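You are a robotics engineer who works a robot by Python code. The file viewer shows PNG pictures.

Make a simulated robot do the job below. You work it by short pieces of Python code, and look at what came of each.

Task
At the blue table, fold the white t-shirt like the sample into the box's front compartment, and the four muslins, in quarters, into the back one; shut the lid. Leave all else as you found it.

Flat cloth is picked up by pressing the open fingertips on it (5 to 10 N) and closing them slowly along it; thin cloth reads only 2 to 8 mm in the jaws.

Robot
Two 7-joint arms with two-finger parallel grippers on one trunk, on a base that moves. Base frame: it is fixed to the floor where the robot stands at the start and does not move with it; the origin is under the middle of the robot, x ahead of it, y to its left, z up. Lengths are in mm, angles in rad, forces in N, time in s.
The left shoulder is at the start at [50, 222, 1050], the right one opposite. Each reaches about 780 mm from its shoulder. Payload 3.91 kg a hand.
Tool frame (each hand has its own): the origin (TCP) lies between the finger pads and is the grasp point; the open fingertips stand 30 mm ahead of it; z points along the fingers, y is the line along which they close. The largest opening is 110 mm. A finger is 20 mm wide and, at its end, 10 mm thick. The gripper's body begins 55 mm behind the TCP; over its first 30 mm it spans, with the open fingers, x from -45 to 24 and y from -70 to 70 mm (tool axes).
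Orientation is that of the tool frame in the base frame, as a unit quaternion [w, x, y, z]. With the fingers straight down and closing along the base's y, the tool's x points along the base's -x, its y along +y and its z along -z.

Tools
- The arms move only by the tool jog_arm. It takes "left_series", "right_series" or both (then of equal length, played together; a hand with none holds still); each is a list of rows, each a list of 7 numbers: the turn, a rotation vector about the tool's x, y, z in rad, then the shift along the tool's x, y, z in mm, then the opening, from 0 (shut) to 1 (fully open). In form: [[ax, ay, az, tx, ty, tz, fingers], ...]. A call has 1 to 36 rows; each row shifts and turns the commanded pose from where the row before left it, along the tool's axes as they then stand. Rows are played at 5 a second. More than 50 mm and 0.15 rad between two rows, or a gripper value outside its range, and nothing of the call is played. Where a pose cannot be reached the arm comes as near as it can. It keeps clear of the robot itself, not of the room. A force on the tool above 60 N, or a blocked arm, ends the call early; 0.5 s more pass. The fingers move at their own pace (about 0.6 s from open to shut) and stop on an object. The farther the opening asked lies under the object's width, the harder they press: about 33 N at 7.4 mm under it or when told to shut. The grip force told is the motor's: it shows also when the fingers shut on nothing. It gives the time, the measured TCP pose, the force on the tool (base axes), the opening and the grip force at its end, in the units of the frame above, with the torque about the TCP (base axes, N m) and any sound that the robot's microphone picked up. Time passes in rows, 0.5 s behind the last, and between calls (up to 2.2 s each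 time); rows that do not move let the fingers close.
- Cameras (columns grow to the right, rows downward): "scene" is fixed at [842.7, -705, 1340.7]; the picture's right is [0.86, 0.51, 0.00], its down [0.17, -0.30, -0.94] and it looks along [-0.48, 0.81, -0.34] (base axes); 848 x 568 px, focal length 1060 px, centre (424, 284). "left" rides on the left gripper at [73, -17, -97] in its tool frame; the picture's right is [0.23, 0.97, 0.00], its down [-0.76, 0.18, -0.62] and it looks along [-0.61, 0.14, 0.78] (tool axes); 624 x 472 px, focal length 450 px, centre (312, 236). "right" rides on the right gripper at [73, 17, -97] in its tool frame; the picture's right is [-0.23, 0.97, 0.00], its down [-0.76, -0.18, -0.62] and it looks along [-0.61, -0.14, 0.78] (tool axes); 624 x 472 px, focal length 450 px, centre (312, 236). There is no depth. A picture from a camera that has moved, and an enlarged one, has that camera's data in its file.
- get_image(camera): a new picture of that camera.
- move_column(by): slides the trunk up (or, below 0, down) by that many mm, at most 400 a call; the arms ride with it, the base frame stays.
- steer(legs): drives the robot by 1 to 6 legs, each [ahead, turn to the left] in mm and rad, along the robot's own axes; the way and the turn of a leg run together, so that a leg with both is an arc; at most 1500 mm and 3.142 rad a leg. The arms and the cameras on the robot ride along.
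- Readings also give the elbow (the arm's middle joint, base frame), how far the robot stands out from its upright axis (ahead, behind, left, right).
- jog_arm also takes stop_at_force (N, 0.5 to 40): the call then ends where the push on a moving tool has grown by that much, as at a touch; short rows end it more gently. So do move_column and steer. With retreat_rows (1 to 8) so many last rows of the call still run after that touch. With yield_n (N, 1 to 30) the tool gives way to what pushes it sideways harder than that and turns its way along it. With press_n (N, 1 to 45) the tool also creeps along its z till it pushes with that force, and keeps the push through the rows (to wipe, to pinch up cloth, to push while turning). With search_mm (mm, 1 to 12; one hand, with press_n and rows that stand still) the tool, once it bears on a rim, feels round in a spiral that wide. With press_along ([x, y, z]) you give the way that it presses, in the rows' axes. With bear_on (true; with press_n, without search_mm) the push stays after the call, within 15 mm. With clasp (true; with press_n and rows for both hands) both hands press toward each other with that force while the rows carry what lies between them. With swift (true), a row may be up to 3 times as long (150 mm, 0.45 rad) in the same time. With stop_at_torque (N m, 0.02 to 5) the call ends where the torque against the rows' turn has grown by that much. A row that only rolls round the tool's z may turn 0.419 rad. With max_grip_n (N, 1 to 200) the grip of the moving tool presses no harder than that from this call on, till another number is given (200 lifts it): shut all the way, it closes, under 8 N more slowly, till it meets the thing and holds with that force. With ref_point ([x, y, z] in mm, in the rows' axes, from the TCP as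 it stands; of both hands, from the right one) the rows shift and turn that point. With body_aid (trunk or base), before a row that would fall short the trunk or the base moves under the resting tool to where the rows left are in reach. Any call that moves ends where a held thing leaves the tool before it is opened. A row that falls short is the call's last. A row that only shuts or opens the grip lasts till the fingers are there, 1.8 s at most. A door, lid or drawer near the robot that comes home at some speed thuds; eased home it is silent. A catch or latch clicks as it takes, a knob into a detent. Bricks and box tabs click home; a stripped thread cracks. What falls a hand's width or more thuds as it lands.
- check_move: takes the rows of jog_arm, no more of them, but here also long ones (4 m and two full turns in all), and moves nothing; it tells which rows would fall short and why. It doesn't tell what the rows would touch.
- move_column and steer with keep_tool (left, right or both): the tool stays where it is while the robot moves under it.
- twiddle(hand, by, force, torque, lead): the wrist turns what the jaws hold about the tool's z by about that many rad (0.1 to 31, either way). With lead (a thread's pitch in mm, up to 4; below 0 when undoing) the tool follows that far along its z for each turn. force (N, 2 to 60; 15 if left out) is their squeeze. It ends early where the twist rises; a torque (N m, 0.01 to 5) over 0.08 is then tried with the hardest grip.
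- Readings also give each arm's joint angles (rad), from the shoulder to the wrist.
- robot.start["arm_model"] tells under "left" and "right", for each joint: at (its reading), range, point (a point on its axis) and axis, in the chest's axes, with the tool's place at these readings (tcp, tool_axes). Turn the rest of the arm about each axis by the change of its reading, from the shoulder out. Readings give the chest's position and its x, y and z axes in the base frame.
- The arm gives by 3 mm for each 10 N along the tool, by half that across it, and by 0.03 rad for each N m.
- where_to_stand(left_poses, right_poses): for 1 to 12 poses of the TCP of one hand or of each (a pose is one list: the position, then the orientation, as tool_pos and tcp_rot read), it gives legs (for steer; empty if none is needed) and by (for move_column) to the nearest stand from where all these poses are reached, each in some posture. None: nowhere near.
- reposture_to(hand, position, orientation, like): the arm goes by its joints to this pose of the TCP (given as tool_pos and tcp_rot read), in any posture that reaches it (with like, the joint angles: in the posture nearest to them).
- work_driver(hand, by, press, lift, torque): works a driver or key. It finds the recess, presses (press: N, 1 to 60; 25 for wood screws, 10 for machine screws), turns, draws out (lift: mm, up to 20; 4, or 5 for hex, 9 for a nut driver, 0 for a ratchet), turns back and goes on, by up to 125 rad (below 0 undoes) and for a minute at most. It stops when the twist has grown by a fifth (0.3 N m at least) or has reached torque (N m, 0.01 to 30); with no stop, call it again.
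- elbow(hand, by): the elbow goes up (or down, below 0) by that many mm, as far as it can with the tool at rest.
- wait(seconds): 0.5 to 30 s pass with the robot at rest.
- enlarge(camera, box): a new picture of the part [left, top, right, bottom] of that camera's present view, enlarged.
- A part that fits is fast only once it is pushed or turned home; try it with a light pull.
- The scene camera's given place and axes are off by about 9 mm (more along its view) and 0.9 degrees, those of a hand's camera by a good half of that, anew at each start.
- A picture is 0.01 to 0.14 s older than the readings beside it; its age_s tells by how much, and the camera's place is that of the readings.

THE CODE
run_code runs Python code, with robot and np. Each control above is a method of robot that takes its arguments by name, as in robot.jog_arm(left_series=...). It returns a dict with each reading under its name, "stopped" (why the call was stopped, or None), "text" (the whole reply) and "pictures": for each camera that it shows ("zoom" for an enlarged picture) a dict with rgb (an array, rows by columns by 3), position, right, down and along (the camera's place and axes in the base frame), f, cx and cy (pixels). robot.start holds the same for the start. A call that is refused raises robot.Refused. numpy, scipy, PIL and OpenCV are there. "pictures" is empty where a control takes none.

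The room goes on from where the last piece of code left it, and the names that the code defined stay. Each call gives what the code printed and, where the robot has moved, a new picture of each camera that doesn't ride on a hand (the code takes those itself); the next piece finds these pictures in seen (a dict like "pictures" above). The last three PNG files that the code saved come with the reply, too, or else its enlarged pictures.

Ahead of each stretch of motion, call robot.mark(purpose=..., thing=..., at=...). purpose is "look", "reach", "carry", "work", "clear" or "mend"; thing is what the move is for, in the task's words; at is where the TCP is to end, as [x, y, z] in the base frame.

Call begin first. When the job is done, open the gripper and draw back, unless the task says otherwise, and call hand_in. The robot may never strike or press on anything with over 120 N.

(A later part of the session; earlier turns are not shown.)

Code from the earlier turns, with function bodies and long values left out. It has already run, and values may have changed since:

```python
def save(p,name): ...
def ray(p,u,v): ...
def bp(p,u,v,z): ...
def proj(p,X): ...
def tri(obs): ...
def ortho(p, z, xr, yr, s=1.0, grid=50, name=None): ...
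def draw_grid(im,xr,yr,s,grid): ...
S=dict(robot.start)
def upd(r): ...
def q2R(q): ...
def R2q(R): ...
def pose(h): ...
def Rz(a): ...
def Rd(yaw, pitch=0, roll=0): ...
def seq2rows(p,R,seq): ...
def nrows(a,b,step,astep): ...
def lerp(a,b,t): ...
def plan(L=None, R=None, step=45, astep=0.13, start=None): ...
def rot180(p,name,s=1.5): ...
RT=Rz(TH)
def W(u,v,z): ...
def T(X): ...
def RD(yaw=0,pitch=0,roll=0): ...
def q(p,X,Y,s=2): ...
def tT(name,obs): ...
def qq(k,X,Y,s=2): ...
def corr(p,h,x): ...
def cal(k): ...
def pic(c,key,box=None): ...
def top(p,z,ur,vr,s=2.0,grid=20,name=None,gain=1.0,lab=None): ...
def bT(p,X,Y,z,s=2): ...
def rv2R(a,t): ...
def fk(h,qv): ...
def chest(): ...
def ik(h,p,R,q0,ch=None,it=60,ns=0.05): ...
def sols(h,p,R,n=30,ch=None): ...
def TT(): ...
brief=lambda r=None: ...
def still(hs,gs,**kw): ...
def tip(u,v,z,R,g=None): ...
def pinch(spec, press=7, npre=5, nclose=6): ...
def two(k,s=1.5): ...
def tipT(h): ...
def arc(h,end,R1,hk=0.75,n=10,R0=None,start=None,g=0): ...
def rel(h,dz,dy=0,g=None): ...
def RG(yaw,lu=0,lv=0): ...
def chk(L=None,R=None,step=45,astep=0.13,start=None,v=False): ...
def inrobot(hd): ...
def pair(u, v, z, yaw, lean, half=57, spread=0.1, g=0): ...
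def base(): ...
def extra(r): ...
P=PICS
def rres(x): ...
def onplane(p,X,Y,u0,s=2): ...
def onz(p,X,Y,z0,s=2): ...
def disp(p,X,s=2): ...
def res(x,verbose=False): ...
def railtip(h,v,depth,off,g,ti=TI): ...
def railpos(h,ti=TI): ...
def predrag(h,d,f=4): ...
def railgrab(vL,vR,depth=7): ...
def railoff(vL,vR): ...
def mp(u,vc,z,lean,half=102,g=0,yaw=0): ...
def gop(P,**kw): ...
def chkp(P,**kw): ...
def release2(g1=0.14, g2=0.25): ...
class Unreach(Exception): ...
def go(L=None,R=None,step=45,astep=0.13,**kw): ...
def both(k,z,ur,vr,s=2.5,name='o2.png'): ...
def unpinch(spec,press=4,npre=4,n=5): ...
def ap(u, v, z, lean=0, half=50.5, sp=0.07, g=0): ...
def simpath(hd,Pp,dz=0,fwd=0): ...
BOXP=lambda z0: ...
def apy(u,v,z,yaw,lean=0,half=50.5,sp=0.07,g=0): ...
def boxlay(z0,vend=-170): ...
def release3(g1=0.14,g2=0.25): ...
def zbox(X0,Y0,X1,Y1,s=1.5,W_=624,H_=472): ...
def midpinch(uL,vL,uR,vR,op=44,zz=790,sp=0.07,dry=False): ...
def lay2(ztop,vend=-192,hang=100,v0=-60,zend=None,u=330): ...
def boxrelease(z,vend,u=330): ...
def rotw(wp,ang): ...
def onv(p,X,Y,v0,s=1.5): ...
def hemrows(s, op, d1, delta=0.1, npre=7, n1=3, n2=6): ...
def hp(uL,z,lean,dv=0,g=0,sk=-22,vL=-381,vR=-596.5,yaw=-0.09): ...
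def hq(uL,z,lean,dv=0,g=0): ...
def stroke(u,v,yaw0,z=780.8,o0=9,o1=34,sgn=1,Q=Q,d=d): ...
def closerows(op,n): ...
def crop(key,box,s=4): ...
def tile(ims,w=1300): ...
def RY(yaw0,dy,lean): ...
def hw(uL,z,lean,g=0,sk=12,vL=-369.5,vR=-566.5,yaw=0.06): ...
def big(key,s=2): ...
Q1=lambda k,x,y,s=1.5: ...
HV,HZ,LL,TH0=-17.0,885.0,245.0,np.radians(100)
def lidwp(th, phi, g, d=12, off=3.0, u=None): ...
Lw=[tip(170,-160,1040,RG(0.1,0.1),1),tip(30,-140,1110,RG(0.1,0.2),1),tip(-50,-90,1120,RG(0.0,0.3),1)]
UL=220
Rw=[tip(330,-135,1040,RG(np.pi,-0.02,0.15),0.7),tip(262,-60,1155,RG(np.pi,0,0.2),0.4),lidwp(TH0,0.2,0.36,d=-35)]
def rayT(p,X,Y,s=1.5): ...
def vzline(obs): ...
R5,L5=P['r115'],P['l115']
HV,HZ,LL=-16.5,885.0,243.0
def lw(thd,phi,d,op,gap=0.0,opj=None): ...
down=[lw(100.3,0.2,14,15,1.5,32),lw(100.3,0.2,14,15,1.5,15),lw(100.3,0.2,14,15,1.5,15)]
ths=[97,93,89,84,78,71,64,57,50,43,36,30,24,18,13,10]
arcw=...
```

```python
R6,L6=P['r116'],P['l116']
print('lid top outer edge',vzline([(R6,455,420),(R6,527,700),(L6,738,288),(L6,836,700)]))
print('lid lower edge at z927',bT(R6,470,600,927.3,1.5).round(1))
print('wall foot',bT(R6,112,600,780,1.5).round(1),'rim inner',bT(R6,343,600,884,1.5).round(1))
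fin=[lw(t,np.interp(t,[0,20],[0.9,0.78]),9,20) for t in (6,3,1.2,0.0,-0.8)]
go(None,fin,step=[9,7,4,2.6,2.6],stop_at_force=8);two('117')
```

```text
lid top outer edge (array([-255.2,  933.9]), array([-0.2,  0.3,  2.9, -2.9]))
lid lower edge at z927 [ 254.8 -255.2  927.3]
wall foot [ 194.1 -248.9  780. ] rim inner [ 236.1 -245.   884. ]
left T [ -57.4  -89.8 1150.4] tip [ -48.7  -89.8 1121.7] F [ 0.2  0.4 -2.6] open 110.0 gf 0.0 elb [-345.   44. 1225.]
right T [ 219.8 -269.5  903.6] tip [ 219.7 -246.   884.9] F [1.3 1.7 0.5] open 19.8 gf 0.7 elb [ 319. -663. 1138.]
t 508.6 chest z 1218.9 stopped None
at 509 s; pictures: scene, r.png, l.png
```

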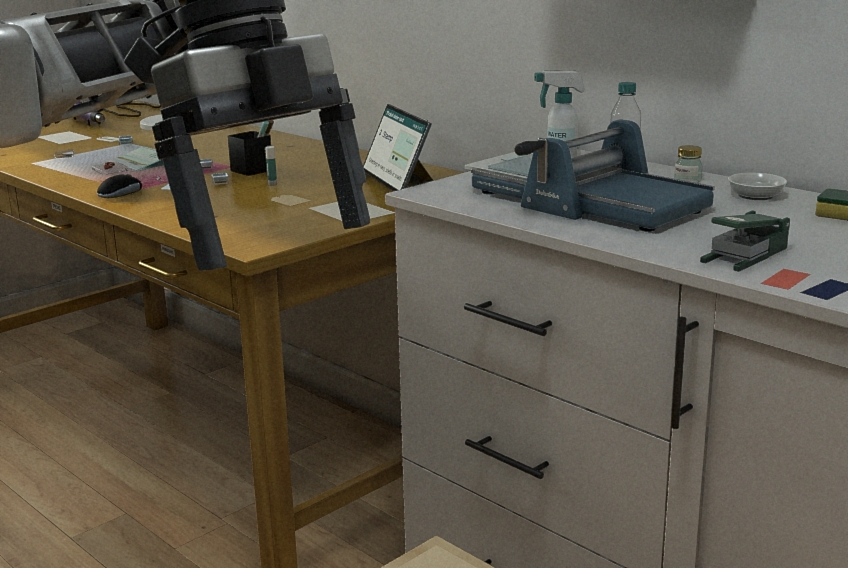

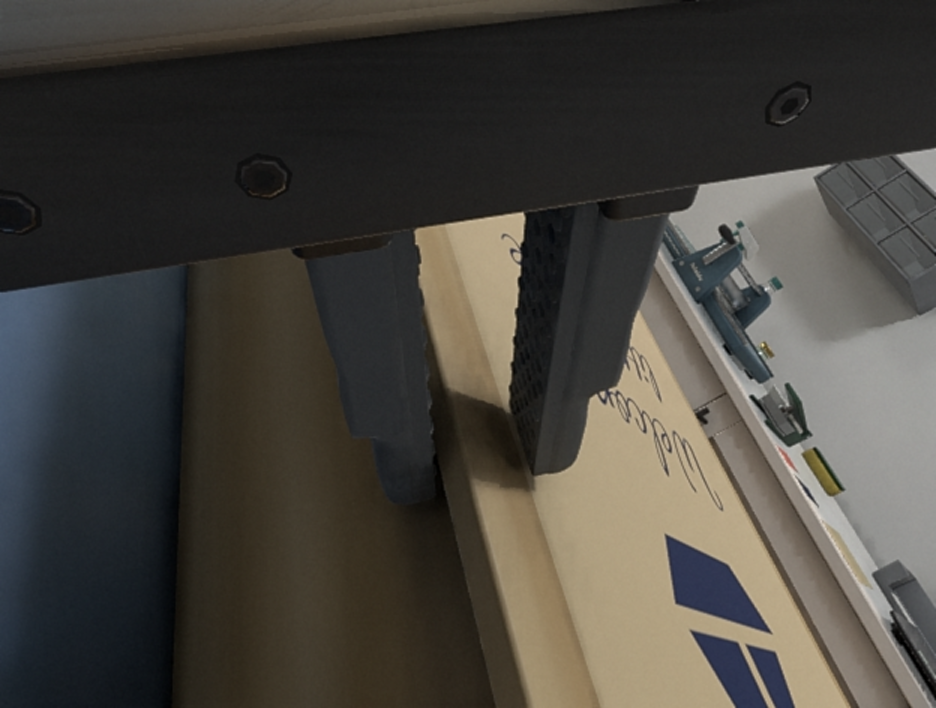

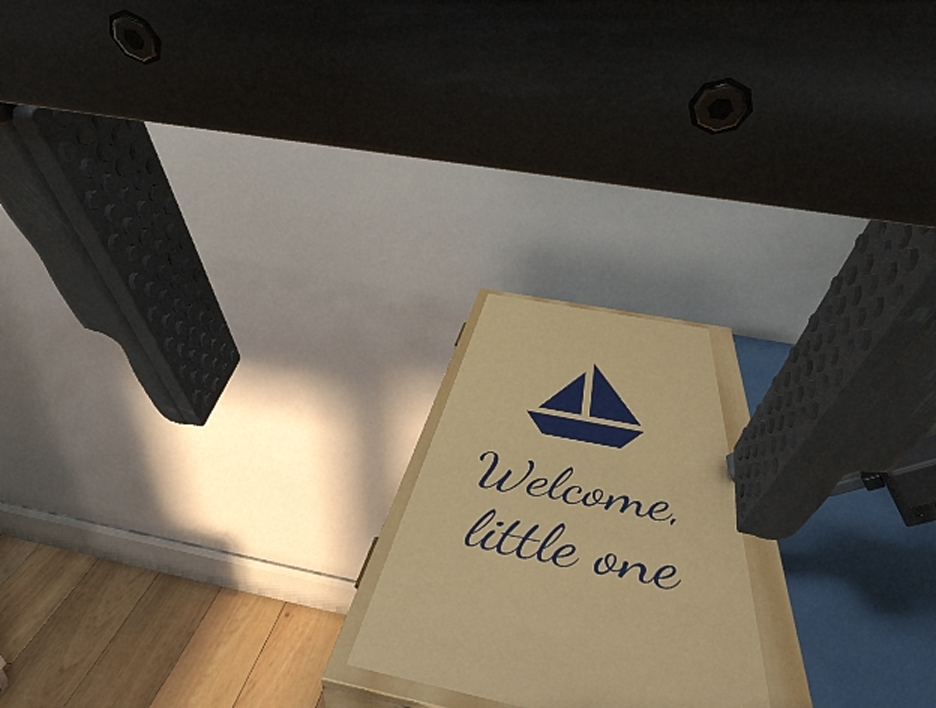

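```python
robot.mark(purpose='clear',thing='lid',at=[float(x) for x in W(230,-420,1040)])
Rw=[rel('right',-22,0,20/110),rel('right',-70,0,0.5),tip(235,-410,1010,RG(np.pi-0.5,0,0.55),1.0)]
go(None,Rw,step=[11,25,40]);two('118')
L8,R8=P['l118'],P['r118']
print('lid far right corner, left cam',onplane(L8,732,328,425,1.5).round(1),' far left',onplane(L8,481,289,425,1.5).round(1))
print('box front left top, before/now',onplane(P['l115'],325,681,15,1.5).round(1))
```

```text
right hand would fall short: row 6, 7, 8, 9 (row 6: joint 4 at its end (1 is at the shoulder); short by 19.0 mm and 0.087 rad; the last pose is in reach with the trunk moved by -150.0 mm; with body_aid the robot looks for a place from which the rows are in reach)
right [(1, (219, -278, 910)), (2, (219, -286, 917)), (3, (219, -305, 932)), (4, (219, -324, 947)), (5, (222, -344, 964)), (6, (225, -364, 982)), (7, (228, -385, 1000)), (8, (231, -405, 1017)), (9, (235, -425, 1035))]
Traceback (most recent call last):
  File "code179", line 3, in <module>
    go(None,Rw,step=[11,25,40]);two('118')
    ~~^^^^^^^^^^^^^^^^^^^^^^^^^
  File "code78", line 12, in go
    raise Unreach()
Unreach
at 509 s; pictures: scene
```

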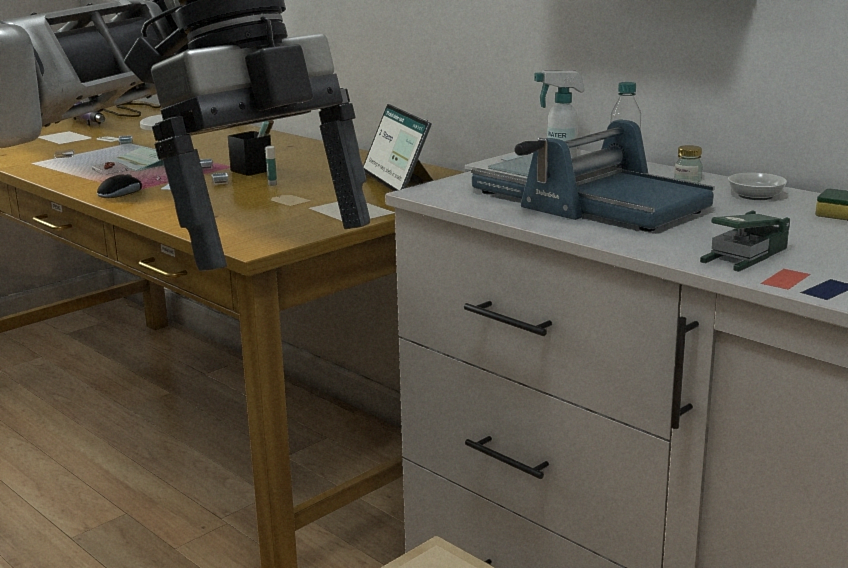

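```python
done=False
for end in (tip(270,-340,1030,RG(np.pi-0.3,0,0.35),1.0),tip(280,-320,1030,RG(np.pi,0,0.3),1.0),tip(270,-290,1030,RG(np.pi,0,0.2),1.0)):
    Rw=[rel('right',-22,0,20/110),rel('right',-55,0,0.4),end]
    if chk(None,Rw,step=[11,25,40]):
        robot.mark(purpose='clear',thing='lid',at=[float(x) for x in end[0]])
        go(None,Rw,step=[11,25,40]);done=True;break
if done:
    two('118');L8,R8=P['l118'],P['r118']
    print('lid far right corner',onplane(L8,732,328,425,1.5).round(1),' far left',onplane(L8,481,289,425,1.5).round(1))
```

```text
chk 9 every row is in reach
left T [ -57.4  -89.9 1150.4] tip [ -48.8  -90.  1121.7] F [ 0.5 -0.8 -1.5] open 110.0 gf 0.1 elb [-348.   43. 1230.]
right T [ 269.7 -350.7 1058.2] tip [ 269.7 -340.2 1030.1] F [0.5 3.3 1. ] open 109.6 gf 0.1 elb [ 313. -702. 1229.]
t 510.9 chest z 1225.3 stopped None
lid far right corner [ 425.  -264.3  893.3]  far left [425.  -22.3 892.6]
at 511 s; pictures: scene, r.png, l.png
```

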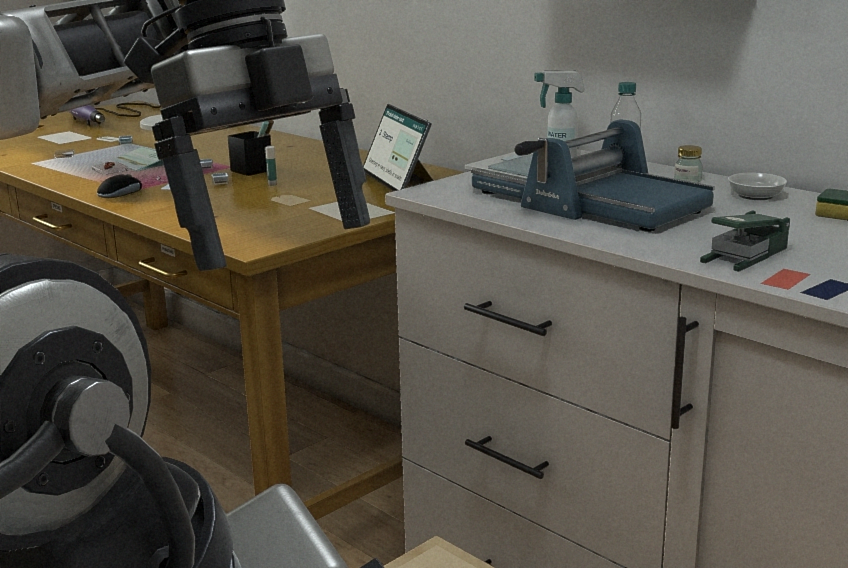

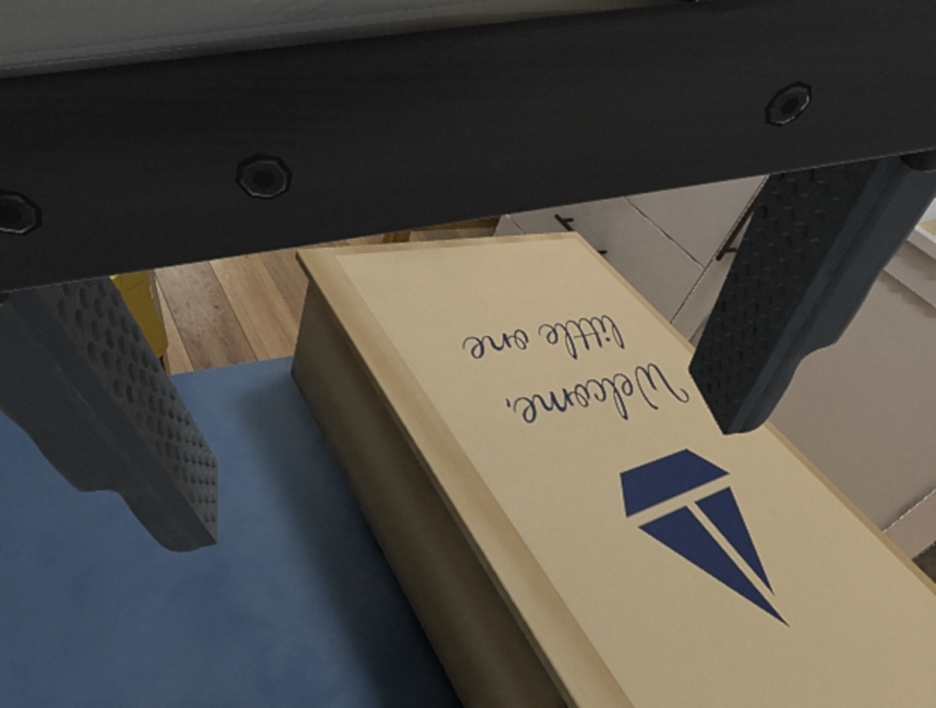

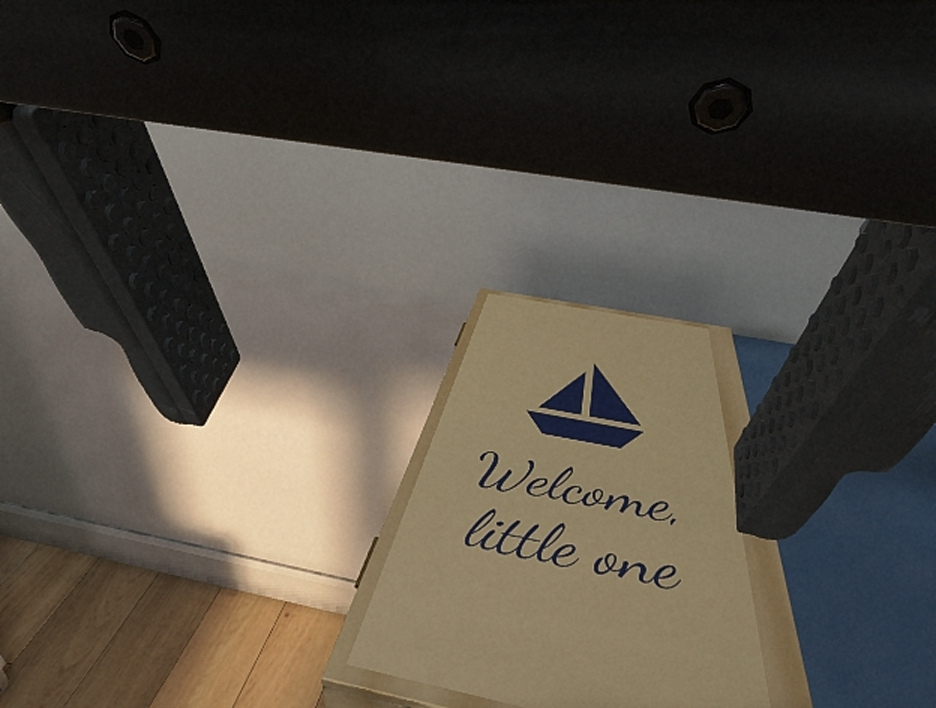

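Request:
hand_in()

```text
Handed in.
```

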